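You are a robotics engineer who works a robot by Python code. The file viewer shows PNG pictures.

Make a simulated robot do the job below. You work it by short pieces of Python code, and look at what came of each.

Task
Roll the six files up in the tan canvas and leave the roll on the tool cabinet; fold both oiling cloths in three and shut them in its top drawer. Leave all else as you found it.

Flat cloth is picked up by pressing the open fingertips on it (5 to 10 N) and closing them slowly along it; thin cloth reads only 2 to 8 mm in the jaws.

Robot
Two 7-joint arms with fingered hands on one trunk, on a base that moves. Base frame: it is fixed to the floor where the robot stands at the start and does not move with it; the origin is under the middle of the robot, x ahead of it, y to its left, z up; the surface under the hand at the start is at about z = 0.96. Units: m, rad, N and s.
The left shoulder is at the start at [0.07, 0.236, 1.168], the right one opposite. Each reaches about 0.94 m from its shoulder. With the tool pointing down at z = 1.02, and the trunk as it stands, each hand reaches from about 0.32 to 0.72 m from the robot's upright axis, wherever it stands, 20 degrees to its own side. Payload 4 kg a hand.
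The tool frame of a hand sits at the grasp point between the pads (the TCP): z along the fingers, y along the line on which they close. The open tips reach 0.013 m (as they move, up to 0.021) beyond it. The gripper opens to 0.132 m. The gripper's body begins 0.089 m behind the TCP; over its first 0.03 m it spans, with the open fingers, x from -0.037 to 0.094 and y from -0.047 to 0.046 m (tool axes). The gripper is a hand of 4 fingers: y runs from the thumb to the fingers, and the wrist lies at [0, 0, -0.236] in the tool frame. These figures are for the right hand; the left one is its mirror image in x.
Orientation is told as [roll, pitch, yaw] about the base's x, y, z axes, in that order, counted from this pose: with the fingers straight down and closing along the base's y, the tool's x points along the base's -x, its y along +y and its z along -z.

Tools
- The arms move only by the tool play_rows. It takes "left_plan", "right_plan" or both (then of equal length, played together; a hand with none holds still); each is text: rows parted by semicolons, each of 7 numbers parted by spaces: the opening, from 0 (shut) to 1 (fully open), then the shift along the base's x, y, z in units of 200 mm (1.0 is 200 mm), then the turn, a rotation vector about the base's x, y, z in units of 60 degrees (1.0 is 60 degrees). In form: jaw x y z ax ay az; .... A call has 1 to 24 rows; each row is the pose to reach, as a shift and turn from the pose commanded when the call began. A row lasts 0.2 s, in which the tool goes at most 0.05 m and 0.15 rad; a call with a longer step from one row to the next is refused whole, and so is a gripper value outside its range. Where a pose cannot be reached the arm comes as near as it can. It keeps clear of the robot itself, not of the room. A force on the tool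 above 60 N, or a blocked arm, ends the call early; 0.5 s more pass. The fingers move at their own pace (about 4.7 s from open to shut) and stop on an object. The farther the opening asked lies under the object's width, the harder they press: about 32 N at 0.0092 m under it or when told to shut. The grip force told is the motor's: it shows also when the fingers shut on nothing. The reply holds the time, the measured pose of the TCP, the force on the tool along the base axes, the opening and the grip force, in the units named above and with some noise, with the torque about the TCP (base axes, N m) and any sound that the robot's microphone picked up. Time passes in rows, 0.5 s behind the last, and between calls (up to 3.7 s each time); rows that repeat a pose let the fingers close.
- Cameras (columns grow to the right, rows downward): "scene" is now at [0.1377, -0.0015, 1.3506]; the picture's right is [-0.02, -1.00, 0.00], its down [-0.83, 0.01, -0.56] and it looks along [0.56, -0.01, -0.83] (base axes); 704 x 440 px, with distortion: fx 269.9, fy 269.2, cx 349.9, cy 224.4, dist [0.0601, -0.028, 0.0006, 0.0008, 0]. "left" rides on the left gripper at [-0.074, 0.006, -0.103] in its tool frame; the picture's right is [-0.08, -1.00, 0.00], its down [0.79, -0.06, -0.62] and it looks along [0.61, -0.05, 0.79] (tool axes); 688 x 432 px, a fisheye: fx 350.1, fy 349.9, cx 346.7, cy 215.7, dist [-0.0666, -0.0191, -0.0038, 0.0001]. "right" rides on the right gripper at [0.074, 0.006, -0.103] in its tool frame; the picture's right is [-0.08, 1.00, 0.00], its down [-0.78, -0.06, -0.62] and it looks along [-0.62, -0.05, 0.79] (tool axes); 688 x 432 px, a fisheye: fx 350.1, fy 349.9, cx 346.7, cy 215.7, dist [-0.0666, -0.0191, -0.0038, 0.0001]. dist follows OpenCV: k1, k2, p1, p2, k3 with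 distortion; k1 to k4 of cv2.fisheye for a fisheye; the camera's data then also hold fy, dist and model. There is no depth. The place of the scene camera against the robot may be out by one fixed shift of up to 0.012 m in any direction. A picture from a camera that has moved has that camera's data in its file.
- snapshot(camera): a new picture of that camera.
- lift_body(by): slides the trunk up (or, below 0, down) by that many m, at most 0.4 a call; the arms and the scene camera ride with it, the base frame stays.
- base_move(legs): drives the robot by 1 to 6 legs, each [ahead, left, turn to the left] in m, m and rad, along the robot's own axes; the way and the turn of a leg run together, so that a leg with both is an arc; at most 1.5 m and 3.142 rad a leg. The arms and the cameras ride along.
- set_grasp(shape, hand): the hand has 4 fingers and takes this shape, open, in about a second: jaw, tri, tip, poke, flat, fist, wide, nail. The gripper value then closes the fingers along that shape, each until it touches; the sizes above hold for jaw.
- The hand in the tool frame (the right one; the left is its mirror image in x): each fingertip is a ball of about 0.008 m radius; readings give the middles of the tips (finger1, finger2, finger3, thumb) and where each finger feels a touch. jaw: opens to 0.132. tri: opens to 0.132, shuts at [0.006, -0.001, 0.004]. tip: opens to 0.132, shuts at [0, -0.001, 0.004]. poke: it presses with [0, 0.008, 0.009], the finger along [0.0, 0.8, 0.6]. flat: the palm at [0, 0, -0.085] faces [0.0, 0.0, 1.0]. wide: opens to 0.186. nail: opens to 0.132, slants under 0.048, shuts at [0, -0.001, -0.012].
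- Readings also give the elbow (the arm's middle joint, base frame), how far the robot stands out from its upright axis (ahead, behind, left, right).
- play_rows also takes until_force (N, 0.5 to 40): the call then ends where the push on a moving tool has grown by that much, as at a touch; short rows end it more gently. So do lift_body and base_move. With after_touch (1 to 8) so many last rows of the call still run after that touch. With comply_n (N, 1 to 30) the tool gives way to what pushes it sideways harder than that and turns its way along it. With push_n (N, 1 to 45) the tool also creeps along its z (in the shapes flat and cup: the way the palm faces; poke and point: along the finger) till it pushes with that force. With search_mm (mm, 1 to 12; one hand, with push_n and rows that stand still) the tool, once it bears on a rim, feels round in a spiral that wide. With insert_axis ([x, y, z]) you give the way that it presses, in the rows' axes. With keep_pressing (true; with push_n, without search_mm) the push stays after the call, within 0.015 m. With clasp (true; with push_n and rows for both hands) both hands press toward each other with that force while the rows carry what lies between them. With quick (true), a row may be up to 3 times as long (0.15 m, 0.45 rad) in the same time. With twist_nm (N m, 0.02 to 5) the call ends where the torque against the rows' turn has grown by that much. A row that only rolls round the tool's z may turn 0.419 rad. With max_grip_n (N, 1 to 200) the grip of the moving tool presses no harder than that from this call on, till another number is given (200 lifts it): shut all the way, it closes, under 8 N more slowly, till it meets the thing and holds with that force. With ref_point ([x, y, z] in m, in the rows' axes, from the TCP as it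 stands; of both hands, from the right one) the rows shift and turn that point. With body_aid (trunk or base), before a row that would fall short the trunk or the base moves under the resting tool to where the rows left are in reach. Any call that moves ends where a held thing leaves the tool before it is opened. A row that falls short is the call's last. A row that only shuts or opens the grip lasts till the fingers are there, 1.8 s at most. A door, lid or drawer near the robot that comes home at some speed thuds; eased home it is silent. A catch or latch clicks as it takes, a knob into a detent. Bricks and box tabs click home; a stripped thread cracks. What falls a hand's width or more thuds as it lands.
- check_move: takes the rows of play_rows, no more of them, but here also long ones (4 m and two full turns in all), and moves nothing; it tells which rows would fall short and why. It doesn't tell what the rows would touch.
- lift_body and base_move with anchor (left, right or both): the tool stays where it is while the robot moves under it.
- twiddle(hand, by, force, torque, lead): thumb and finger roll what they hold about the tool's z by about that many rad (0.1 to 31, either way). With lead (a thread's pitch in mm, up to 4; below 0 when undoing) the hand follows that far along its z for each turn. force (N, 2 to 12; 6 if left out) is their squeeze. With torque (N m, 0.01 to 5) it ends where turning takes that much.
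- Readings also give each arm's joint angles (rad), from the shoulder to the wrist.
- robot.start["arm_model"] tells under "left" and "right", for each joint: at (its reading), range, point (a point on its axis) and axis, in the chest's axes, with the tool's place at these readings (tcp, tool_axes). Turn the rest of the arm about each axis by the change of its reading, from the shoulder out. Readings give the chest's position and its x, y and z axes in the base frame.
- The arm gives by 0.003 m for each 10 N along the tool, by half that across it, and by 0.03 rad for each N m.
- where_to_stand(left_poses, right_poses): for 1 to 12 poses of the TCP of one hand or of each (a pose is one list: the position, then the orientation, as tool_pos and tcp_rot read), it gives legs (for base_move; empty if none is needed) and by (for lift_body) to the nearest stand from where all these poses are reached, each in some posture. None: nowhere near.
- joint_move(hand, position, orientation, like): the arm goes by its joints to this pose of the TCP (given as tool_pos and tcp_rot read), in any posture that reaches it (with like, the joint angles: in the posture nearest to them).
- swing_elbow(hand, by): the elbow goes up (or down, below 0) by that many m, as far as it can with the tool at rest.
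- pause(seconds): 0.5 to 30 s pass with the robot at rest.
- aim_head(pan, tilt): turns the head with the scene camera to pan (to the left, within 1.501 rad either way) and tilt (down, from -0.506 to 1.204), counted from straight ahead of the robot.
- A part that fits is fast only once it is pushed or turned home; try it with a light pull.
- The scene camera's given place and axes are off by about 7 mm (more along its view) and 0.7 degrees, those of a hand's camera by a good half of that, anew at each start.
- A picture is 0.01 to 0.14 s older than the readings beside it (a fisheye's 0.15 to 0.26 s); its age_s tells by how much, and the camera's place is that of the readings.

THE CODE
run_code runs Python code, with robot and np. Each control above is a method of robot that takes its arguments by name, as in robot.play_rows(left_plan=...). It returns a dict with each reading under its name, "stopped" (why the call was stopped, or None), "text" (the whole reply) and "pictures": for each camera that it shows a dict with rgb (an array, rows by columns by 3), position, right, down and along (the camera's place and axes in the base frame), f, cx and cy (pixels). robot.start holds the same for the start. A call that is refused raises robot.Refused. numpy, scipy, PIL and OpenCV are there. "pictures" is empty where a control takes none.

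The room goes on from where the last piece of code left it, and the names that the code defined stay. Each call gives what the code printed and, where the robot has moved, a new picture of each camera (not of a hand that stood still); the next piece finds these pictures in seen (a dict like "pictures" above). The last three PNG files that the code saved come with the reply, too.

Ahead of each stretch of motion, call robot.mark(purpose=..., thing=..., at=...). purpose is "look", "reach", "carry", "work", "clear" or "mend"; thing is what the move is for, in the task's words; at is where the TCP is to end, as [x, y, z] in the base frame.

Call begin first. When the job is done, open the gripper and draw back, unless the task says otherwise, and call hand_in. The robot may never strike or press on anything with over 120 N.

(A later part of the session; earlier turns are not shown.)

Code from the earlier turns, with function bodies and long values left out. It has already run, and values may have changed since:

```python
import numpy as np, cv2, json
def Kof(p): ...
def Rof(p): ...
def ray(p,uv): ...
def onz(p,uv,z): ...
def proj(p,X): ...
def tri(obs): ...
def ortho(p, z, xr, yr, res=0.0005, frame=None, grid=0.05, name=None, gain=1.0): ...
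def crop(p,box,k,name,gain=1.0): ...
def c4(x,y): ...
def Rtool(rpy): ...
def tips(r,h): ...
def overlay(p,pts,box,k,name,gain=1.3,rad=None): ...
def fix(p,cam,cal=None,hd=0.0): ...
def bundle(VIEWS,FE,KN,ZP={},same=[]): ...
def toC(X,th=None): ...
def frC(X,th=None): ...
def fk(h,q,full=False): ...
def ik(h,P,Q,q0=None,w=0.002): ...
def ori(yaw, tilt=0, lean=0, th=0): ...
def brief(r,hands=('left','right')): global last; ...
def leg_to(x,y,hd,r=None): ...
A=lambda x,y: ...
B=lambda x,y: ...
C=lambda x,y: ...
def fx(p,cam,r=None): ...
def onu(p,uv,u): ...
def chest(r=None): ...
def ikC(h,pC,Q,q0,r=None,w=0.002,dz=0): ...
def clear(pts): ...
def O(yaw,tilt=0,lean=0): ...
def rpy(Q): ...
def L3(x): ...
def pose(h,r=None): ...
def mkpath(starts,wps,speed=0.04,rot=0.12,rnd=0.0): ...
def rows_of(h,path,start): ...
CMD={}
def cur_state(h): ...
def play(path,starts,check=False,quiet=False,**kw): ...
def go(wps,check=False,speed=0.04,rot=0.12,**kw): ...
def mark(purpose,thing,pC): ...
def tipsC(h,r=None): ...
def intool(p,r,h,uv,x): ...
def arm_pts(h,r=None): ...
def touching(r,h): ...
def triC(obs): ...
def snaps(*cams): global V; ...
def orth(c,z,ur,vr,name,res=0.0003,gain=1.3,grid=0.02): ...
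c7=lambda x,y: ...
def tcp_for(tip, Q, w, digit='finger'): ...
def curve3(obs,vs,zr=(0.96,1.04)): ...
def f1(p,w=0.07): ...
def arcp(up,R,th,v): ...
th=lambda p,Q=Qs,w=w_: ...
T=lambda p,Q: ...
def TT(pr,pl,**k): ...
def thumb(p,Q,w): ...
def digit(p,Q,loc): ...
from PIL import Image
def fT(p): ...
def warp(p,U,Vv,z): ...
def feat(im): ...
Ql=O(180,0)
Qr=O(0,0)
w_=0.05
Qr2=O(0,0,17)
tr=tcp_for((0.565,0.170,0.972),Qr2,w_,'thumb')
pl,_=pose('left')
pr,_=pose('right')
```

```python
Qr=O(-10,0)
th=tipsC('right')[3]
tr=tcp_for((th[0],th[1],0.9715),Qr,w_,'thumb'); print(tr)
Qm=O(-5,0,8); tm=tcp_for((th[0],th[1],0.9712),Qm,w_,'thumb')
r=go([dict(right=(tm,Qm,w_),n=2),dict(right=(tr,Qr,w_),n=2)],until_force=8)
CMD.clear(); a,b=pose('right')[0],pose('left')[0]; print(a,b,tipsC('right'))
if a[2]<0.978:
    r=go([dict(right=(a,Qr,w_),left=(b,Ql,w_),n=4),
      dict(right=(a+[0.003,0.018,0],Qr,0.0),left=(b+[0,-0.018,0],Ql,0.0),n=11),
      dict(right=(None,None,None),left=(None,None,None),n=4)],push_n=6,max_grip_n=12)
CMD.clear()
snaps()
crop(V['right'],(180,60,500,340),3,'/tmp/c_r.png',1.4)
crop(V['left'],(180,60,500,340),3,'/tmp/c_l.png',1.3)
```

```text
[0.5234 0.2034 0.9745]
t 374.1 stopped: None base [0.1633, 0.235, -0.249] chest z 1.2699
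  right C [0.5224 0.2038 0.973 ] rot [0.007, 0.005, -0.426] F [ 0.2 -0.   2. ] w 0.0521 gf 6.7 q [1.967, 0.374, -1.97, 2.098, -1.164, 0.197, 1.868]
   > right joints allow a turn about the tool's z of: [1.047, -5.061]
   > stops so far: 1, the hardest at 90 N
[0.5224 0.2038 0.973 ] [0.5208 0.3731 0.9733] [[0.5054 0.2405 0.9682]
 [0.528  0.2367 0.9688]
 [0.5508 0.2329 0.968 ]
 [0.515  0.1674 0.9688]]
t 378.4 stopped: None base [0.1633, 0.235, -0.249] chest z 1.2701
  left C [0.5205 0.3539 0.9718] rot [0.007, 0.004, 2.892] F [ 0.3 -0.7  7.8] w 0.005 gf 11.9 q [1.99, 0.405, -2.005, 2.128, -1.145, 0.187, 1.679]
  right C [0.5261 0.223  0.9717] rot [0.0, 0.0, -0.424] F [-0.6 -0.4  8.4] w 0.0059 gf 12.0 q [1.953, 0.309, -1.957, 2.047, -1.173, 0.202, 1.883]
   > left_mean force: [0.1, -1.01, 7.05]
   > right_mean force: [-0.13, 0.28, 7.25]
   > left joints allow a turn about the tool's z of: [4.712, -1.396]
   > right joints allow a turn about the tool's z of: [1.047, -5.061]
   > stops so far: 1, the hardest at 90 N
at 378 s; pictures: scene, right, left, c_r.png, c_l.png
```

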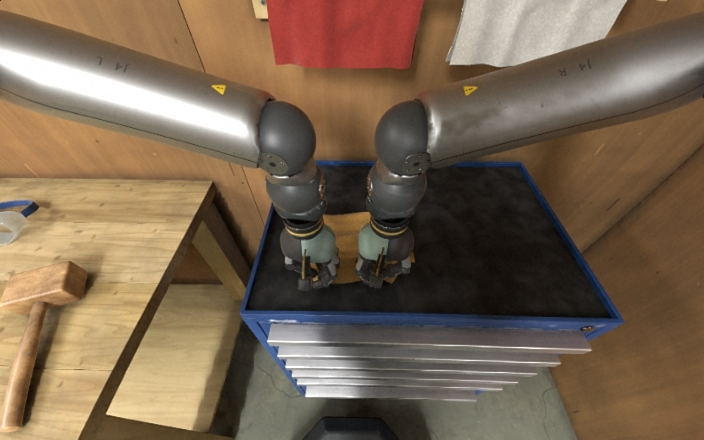

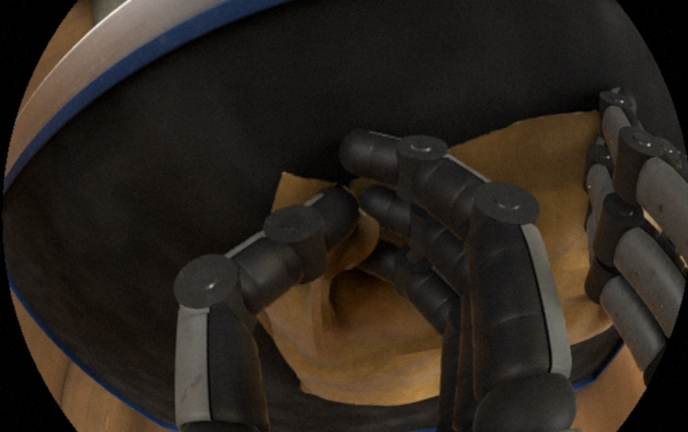

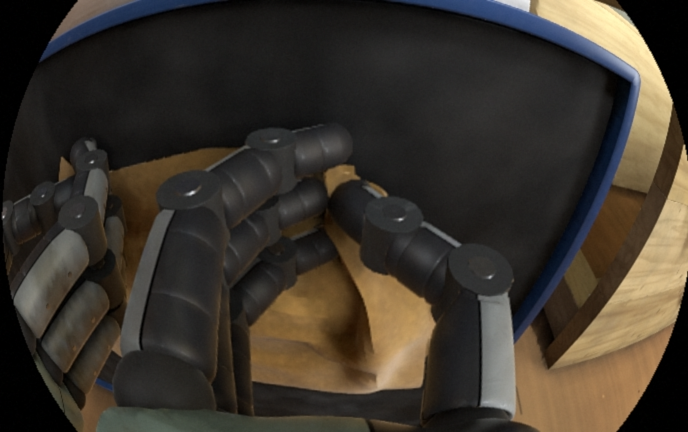

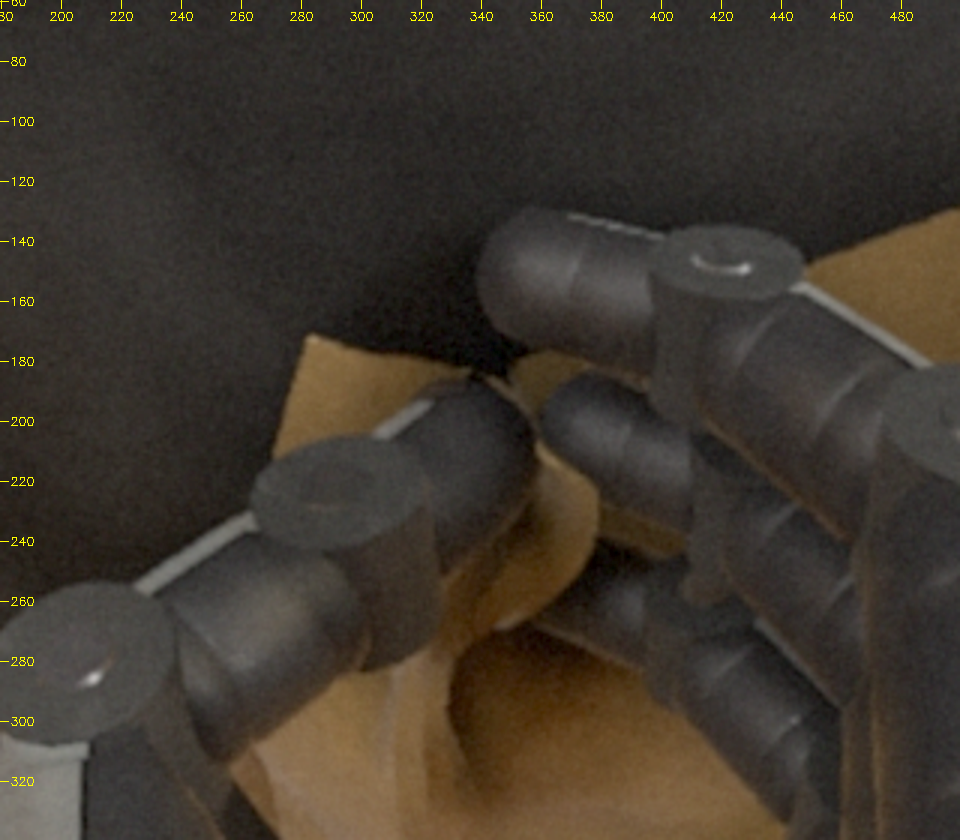

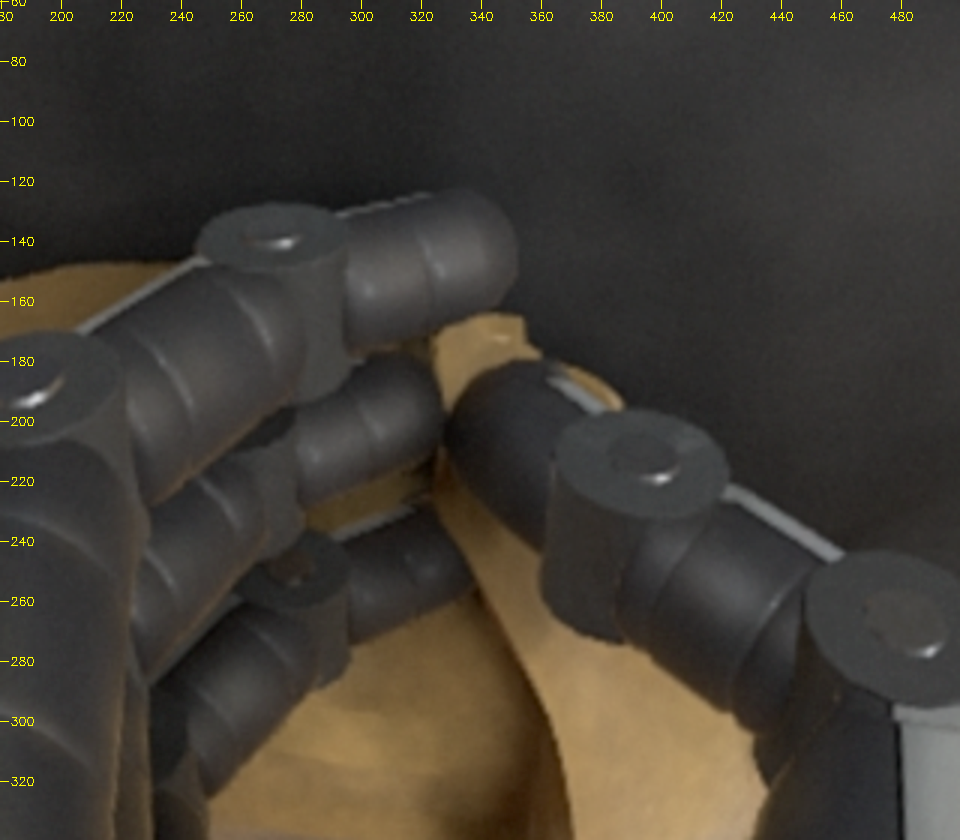

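```python
a,b=pose('right')[0],pose('left')[0]
r=go([dict(right=(a+[0.001,0,0.008],Qr,0),left=(b+[0.001,0,0.008],Ql,0),n=3),
      dict(right=(a+[0.008,0,0.035],O(-6,0),0),left=(b+[0.008,0,0.035],Ql,0),n=3)],max_grip_n=12)
snaps()
crop(V['right'],(180,60,500,340),3,'/tmp/c_r.png',1.4)
crop(V['left'],(180,60,500,340),3,'/tmp/c_l.png',1.3)
```

```text
t 380.1 stopped: None base [0.1633, 0.235, -0.249] chest z 1.2699
  left C [0.5282 0.3552 1.0044] rot [-0.002, 0.002, 2.892] F [0.1 0.3 0. ] w 0.0 gf 11.5 q [2.047, 0.415, -1.962, 2.114, -1.19, 0.271, 1.663]
  right C [0.5341 0.222  1.0036] rot [-0.004, -0.003, -0.358] F [ 0.4 -0.3  0.2] w 0.0 gf 12.3 q [2.011, 0.321, -1.92, 2.037, -1.208, 0.276, 1.801]
   > left joints allow a turn about the tool's z of: [4.712, -1.396]
   > right joints allow a turn about the tool's z of: [1.222, -5.061]
   > stops so far: 1, the hardest at 90 N
at 380 s; pictures: scene, right, left, c_r.png, c_l.png
```

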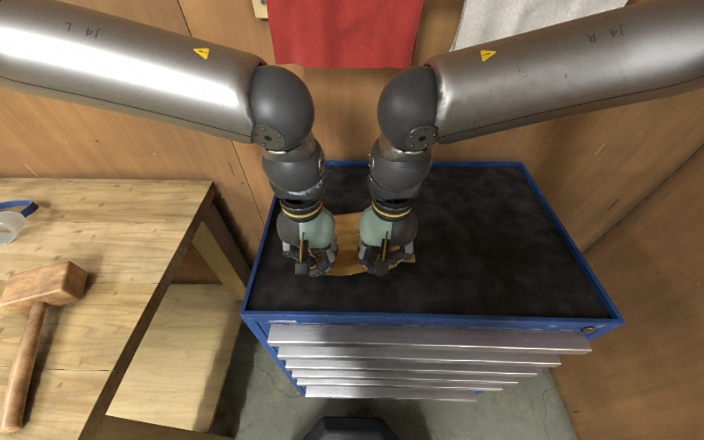

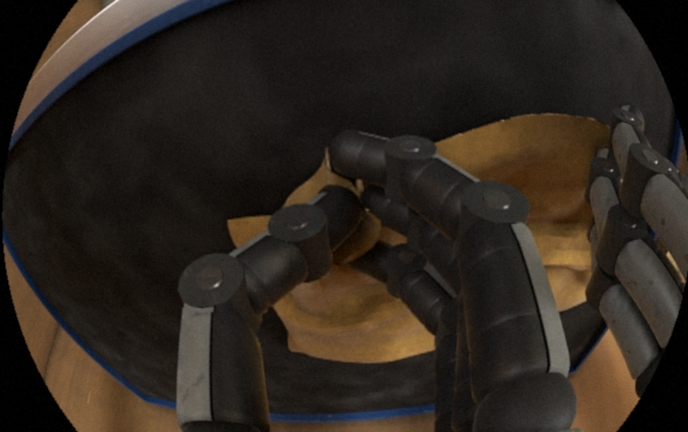

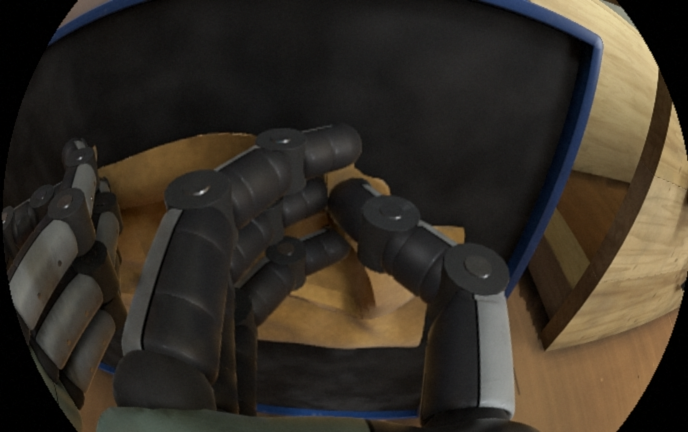

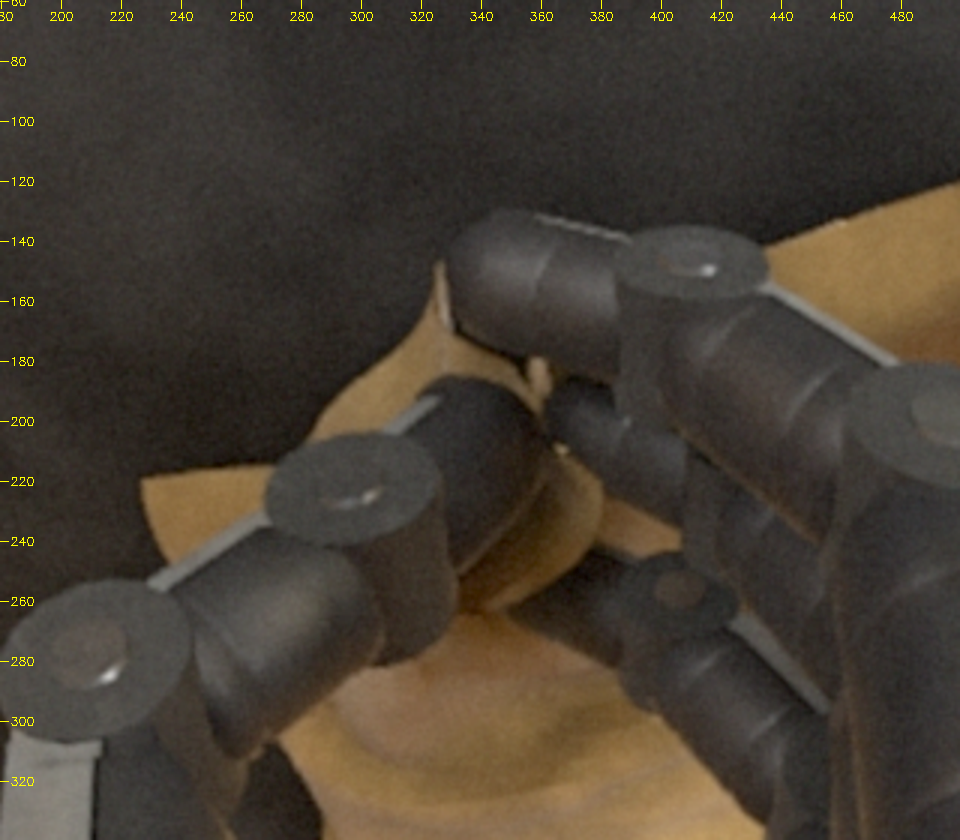

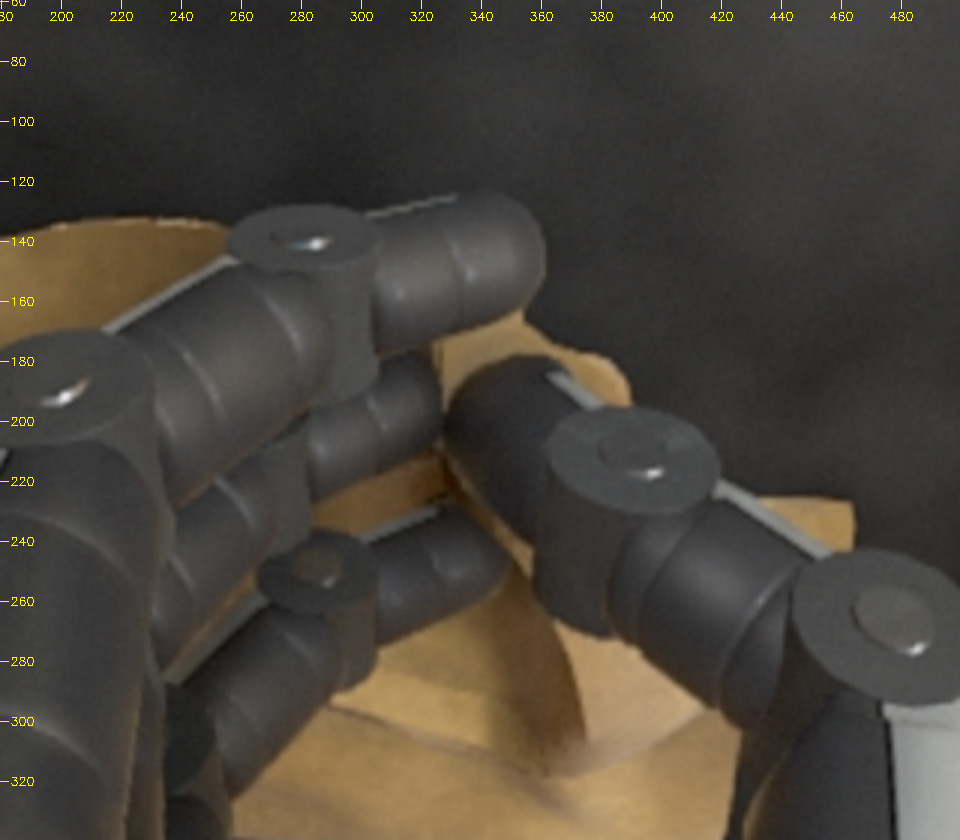

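```python
mark('mend','tan canvas',(0.69,0.293,1.14))
path=[(0.565,1.06,2),(0.615,1.115,6),(0.69,1.14,10)]
wps=[dict(left=([u,0.357,z],O(180,t),0),right=([u,0.224,z],O(0,t),0),s=0.028) for u,z,t in path]
r=go(wps)
snaps()
for c in ('left','right'):
    im=Image.fromarray(V[c]['rgb']); im=im.resize((im.width*2,im.height*2),Image.LANCZOS); im.save(f'/tmp/{c}_now.png')
orth('scene',0.97,(0.48,0.78),(0.08,0.50),'/tmp/o.png',res=0.0004)
```

```text
t 382.5 stopped: None base [0.1633, 0.235, -0.249] chest z 1.2709
  left C [0.6906 0.3572 1.1368] rot [-0.009, 0.171, 2.889] F [0.1 0.1 0.4] w 0.0 gf 12.2 q [2.274, 0.272, -2.082, 1.597, -1.21, 0.496, 1.278]
  right C [0.691  0.2232 1.1367] rot [0.0, -0.176, -0.249] F [ 0.  -0.2 -0.1] w 0.0 gf 12.5 q [2.255, 0.194, -2.051, 1.545, -1.211, 0.503, 1.323]
   > left joints allow a turn about the tool's z of: [4.538, -1.745]
   > right joints allow a turn about the tool's z of: [1.745, -4.538]
   > stops so far: 1, the hardest at 90 N
at 383 s; pictures: scene, right, left, left_now.png, right_now.png, o.png
```

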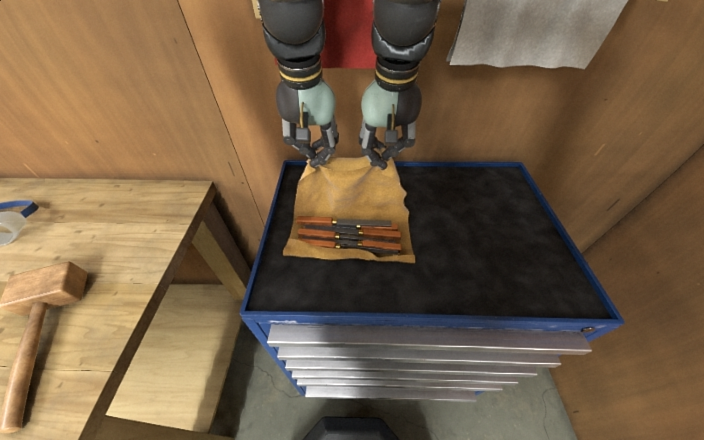

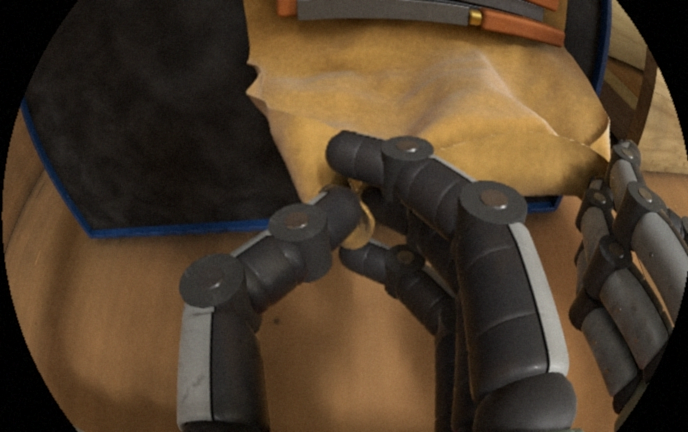

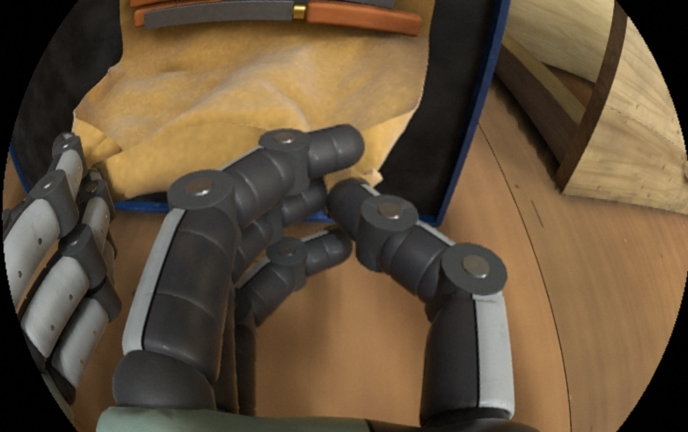

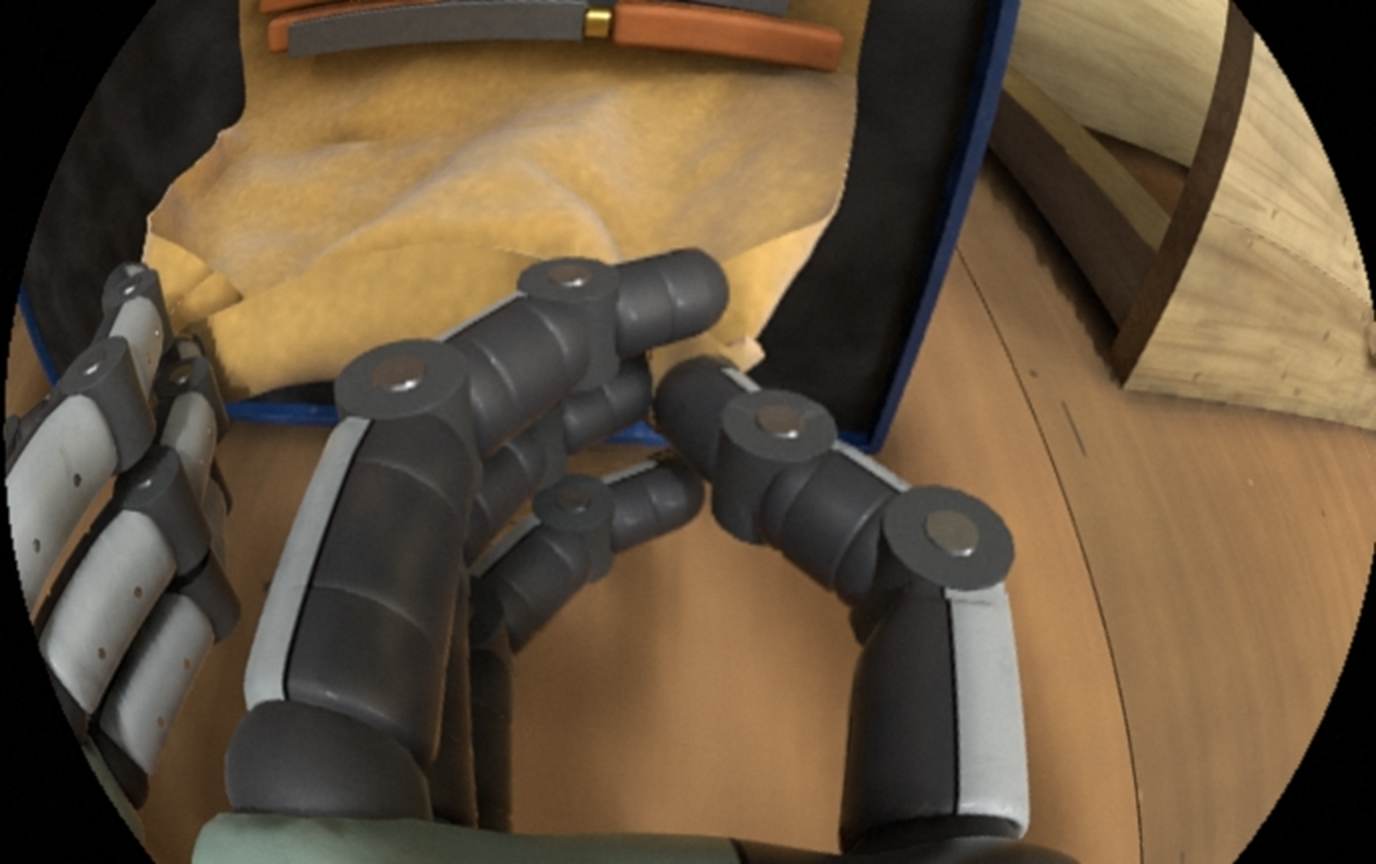

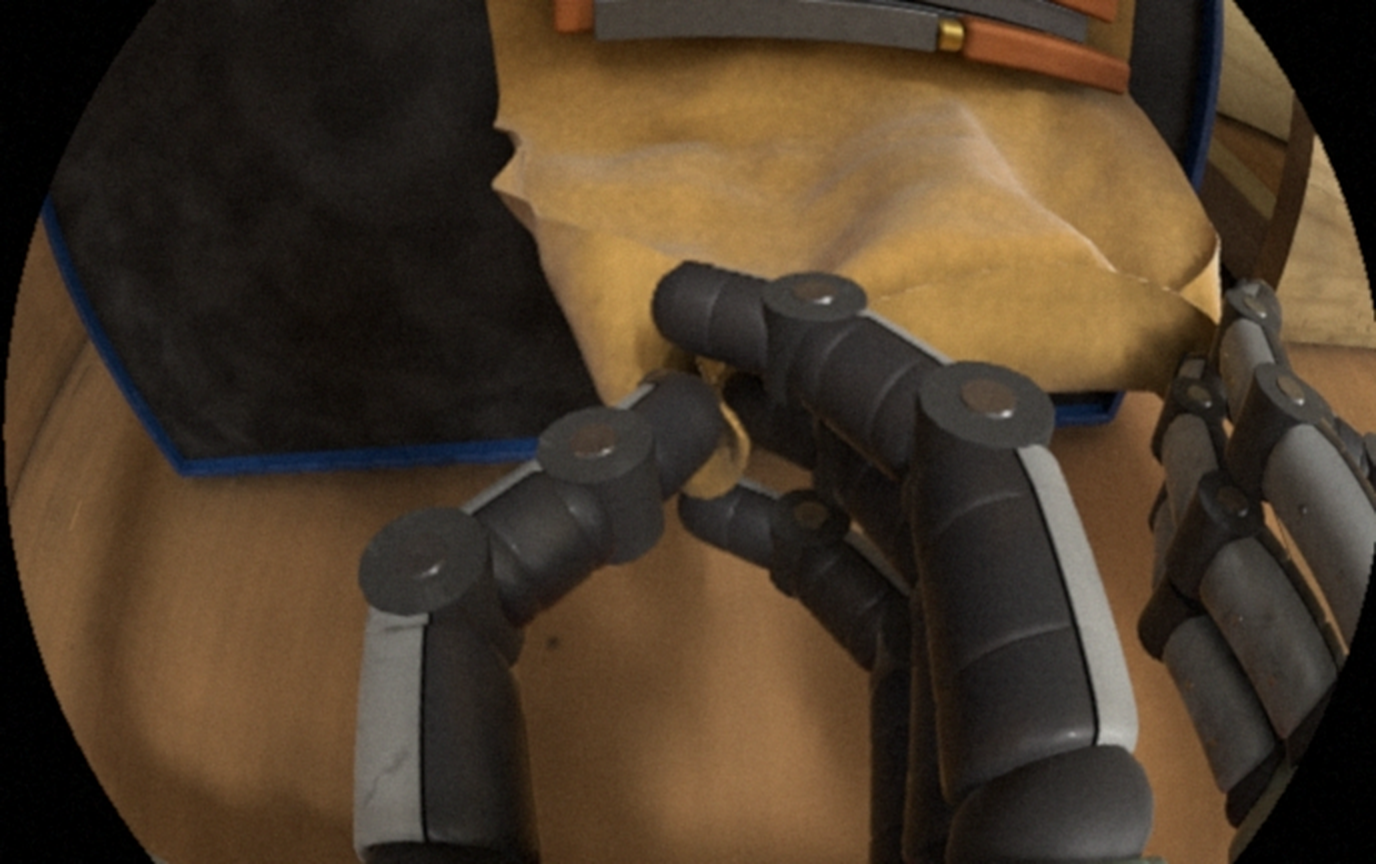

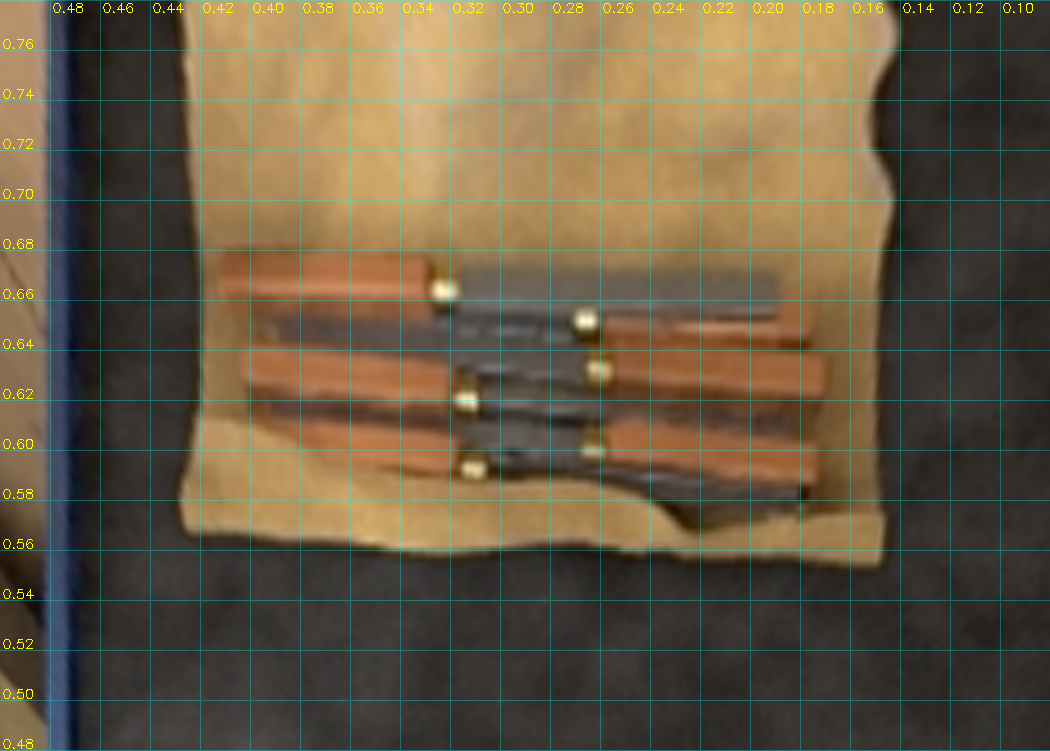

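```python
mark('mend','tan canvas',(0.85,0.293,0.995))
path=[(0.765,1.11,20),(0.825,1.05,30),(0.85,0.997,33)]
wps=[dict(left=([u,0.358,z],O(180,t),0),right=([u,0.224,z],O(0,t),0),s=0.028) for u,z,t in path]
for h,v,yaw in(('left',0.358,180),('right',0.224,0)):
    q=np.array(last[h+'_joint angles'])
    for u,z,t in path:
        q,e,er,pts=ikC(h,[u,v,z],O(yaw,t),q); print(h,u,round(e,4),round(clear(pts),3))
r=go(wps)
r=go([dict(left=([0.85,0.366,0.995],O(180,33),0.028),right=([0.85,0.216,0.995],O(0,33),0.028),n=6),
      dict(left=([0.835,0.368,1.035],O(180,33),0.034),right=([0.835,0.214,1.035],O(0,33),0.034),n=2)])
```

```text
left 0.765 0.0 0.039
left 0.825 0.0 0.016
left 0.85 0.0 0.032
right 0.765 0.0 0.039
right 0.825 0.0 0.016
right 0.85 0.0 0.032
t 385.6 stopped: None base [0.1633, 0.235, -0.249] chest z 1.2695
  left C [0.8516 0.3591 0.9932] rot [-0.005, 0.576, 2.894] F [-0.2  0.6  0.7] w 0.0 gf 11.6 q [1.88, 0.223, -2.14, 1.342, -0.909, -0.127, 1.154]
  right C [0.8514 0.2227 0.9931] rot [-0.002, -0.578, -0.251] F [-0.4 -0.1  0.6] w 0.0 gf 12.2 q [1.869, 0.131, -2.136, 1.281, -0.923, -0.112, 1.199]
   > left joints allow a turn about the tool's z of: [4.363, -5.411]
   > right joints allow a turn about the tool's z of: [5.411, -4.363]
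   > stops so far: 1, the hardest at 90 N
t 388.4 stopped: None base [0.1633, 0.235, -0.249] chest z 1.2695
  left C [0.8346 0.3689 1.0327] rot [-0.005, 0.576, 2.894] F [0.3 0.4 1.2] w 0.0332 gf 0.1 q [1.955, 0.284, -2.098, 1.445, -0.976, -0.122, 1.176]
  right C [0.8342 0.2135 1.033 ] rot [-0.002, -0.579, -0.251] F [ 0.3 -0.2  0.5] w 0.0332 gf 0.1 q [1.946, 0.192, -2.091, 1.391, -0.99, -0.108, 1.223]
   > left joints allow a turn about the tool's z of: [4.363, -2.094]
   > right joints allow a turn about the tool's z of: [2.094, -4.538]
   > stops so far: 1, the hardest at 90 N
at 388 s; pictures: scene, right, left
```

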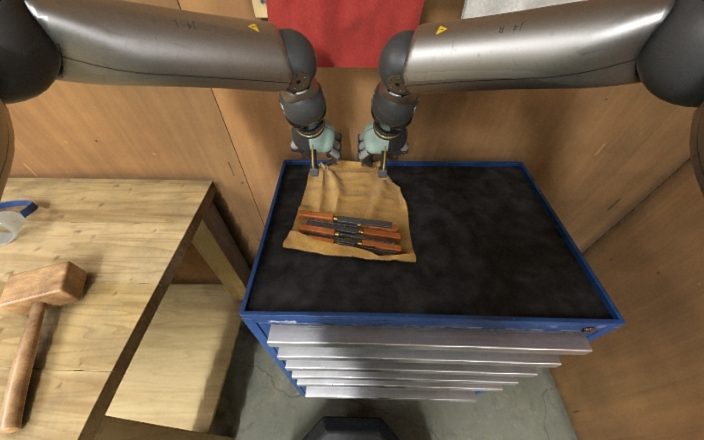

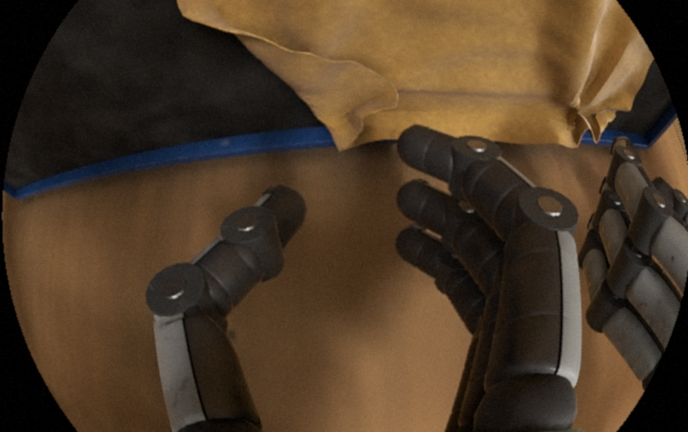

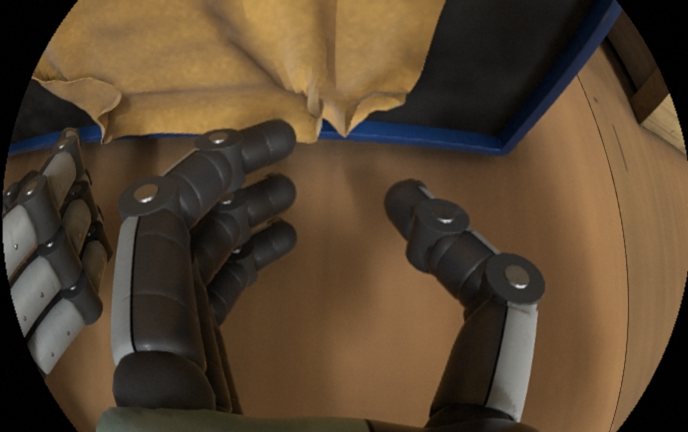

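```python
mark('mend','tan canvas',(0.575,0.29,1.05))
wps=[dict(left=([0.76,0.375,1.06],O(170,27),0.036),right=([0.76,0.205,1.06],O(10,27),0.036)),
     dict(left=([0.66,0.385,1.065],O(130,12),0.04),right=([0.66,0.19,1.065],O(50,12),0.04)),
     dict(left=([0.58,0.385,1.055],O(90,0),0.04),right=([0.575,0.195,1.055],O(90,0),0.04))]
r=go(wps,rot=0.14)
snaps()
orth('right',0.968,(0.50,0.74),(0.11,0.40),'/tmp/or.png',res=0.00027,gain=1.4)
orth('left',0.968,(0.50,0.74),(0.18,0.47),'/tmp/ol.png',res=0.00027,gain=1.4)
orth('scene',0.965,(0.50,0.90),(0.08,0.50),'/tmp/o.png',res=0.0004)
```

```text
t 392.3 stopped: None base [0.1633, 0.235, -0.249] chest z 1.2709
  left C [0.5801 0.3864 1.0526] rot [-0.003, -0.005, 1.318] F [0.2 0.3 0.2] w 0.0387 gf 0.1 q [2.253, 0.415, -2.145, 1.983, -1.086, 0.454, -0.075]
  right C [0.5748 0.1942 1.0523] rot [0.0, -0.002, 1.319] F [ 0.2 -0.5  0.2] w 0.0381 gf 0.1 q [2.246, 0.328, -2.121, 1.958, -1.049, 0.473, 0.01]
   > left joints allow a turn about the tool's z of: [2.967, -3.142]
   > right joints allow a turn about the tool's z of: [2.967, -3.142]
   > stops so far: 1, the hardest at 90 N
at 392 s; pictures: scene, right, left, or.png, ol.png, o.png
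```

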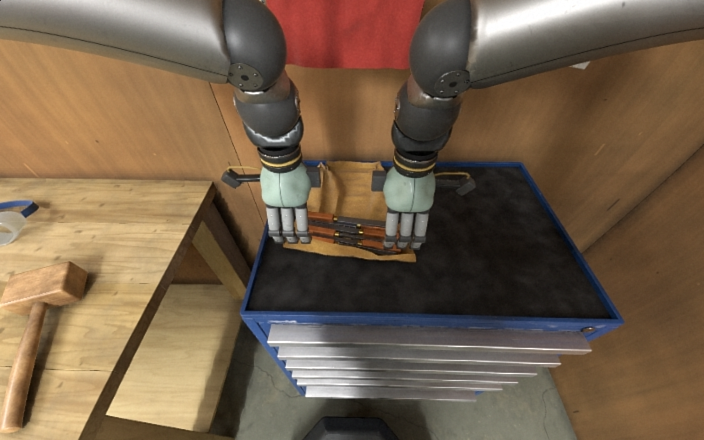

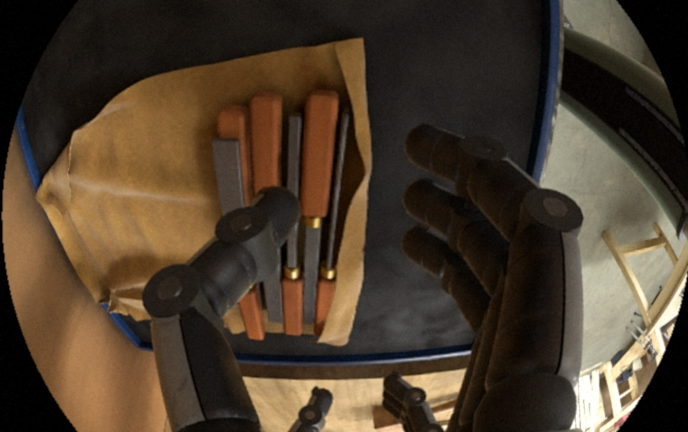

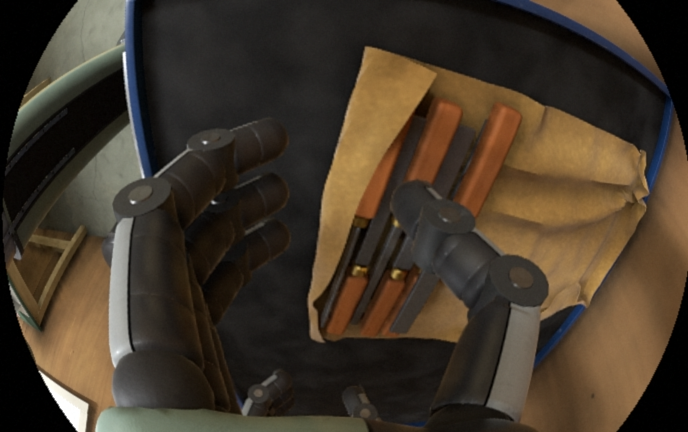

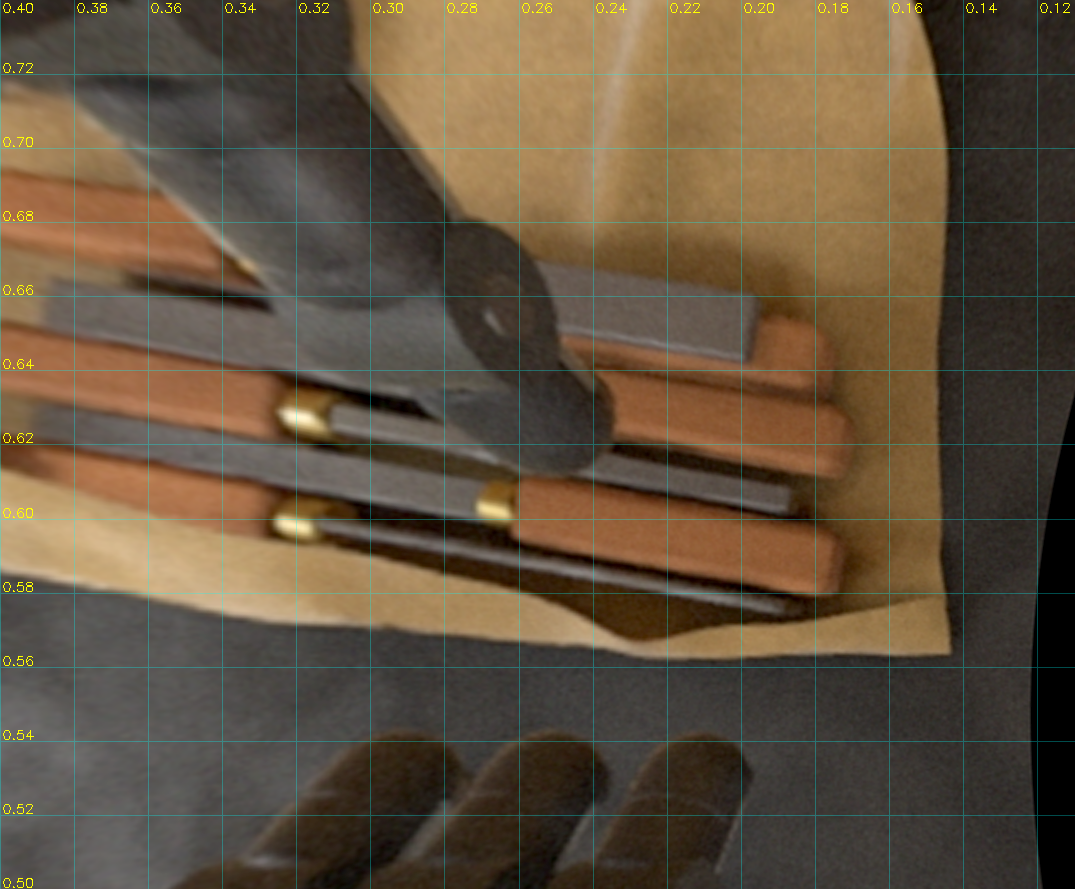

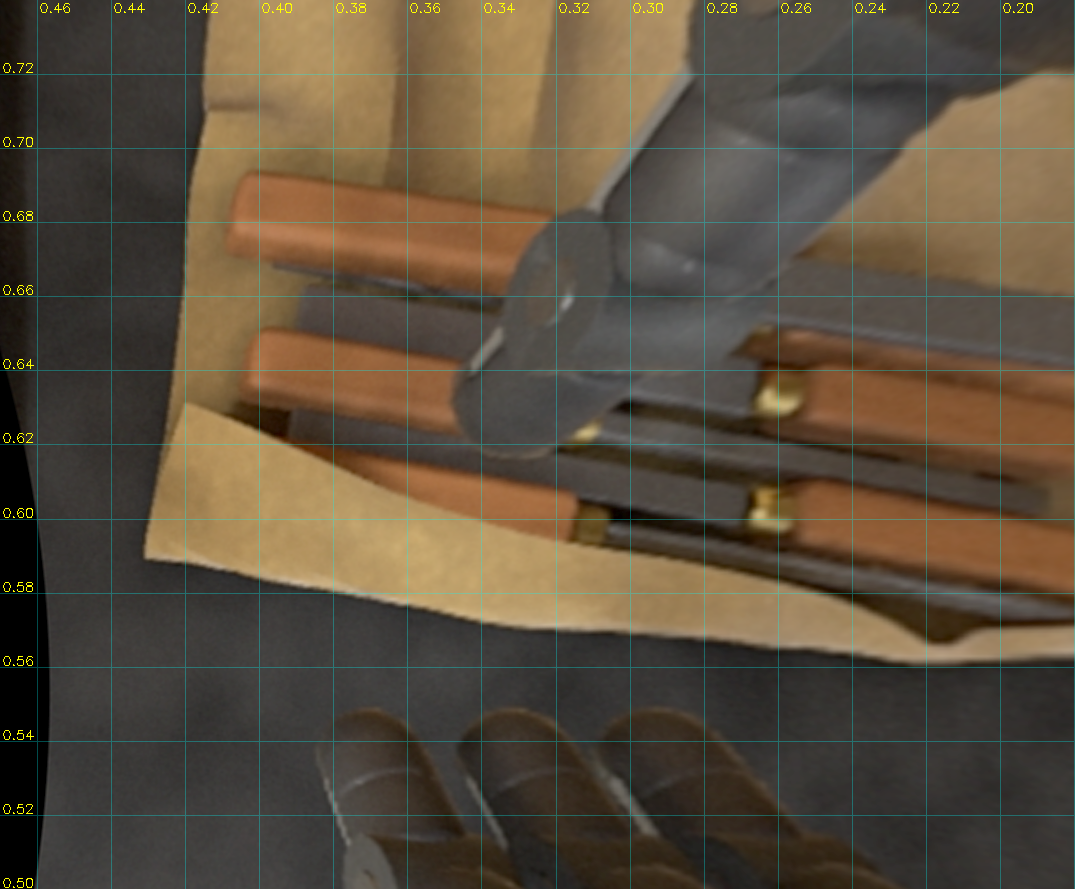

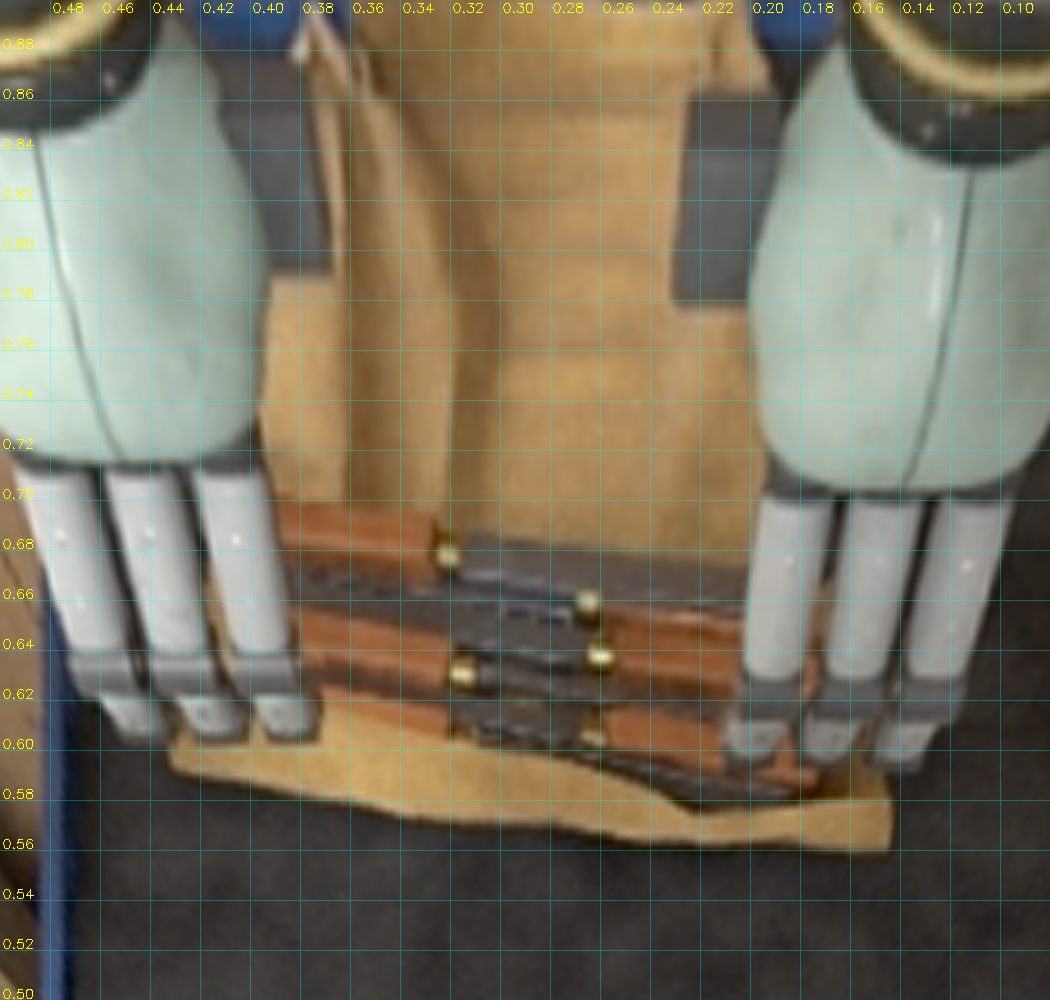

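```python
Ql=O(83,2);Qr=O(90,0);w_=0.046
mark('mend','tan canvas',(0.60,0.29,0.975))
r=go([dict(left=([0.608,0.418,1.01],Ql,w_),right=([0.591,0.158,1.01],Qr,w_),s=0.025),
      dict(left=([0.6105,0.419,0.992],Ql,w_),right=([0.592,0.156,0.992],Qr,w_),s=0.012)],quiet=True)
snaps('left','right')
print(tipsC('left'),tipsC('right'))
def markpts(cam,pts,box,k,name,gain=1.4):
    p=dict(V[cam]); im=p['rgb'].copy(); x0,y0,x1,y1=box
    crop(p,box,k,name,gain); im=np.array(Image.open(name))
    for q in proj(p,frC(np.array(pts))):
        cv2.drawMarker(im,(int((q[0]-x0+.5)*k),int((q[1]-y0+.5)*k)),(0,255,255),cv2.MARKER_CROSS,14,1)
    Image.fromarray(im).save(name)
for h,n in(('left','/tmp/c_l.png'),('right','/tmp/c_r.png')):
    t=tipsC(h).copy(); t[:,2]=0.961
    markpts(h,t,(180,60,520,360),3,n)
```

```text
[[0.5823 0.4472 0.9823]
 [0.5799 0.4239 0.9826]
 [0.5761 0.4004 0.9823]
 [0.6414 0.4163 0.9862]] [[0.5612 0.1313 0.9837]
 [0.5609 0.1544 0.9837]
 [0.5612 0.1777 0.9841]
 [0.6244 0.1543 0.9845]]
at 394 s; pictures: scene, right, left, c_l.png, c_r.png
```

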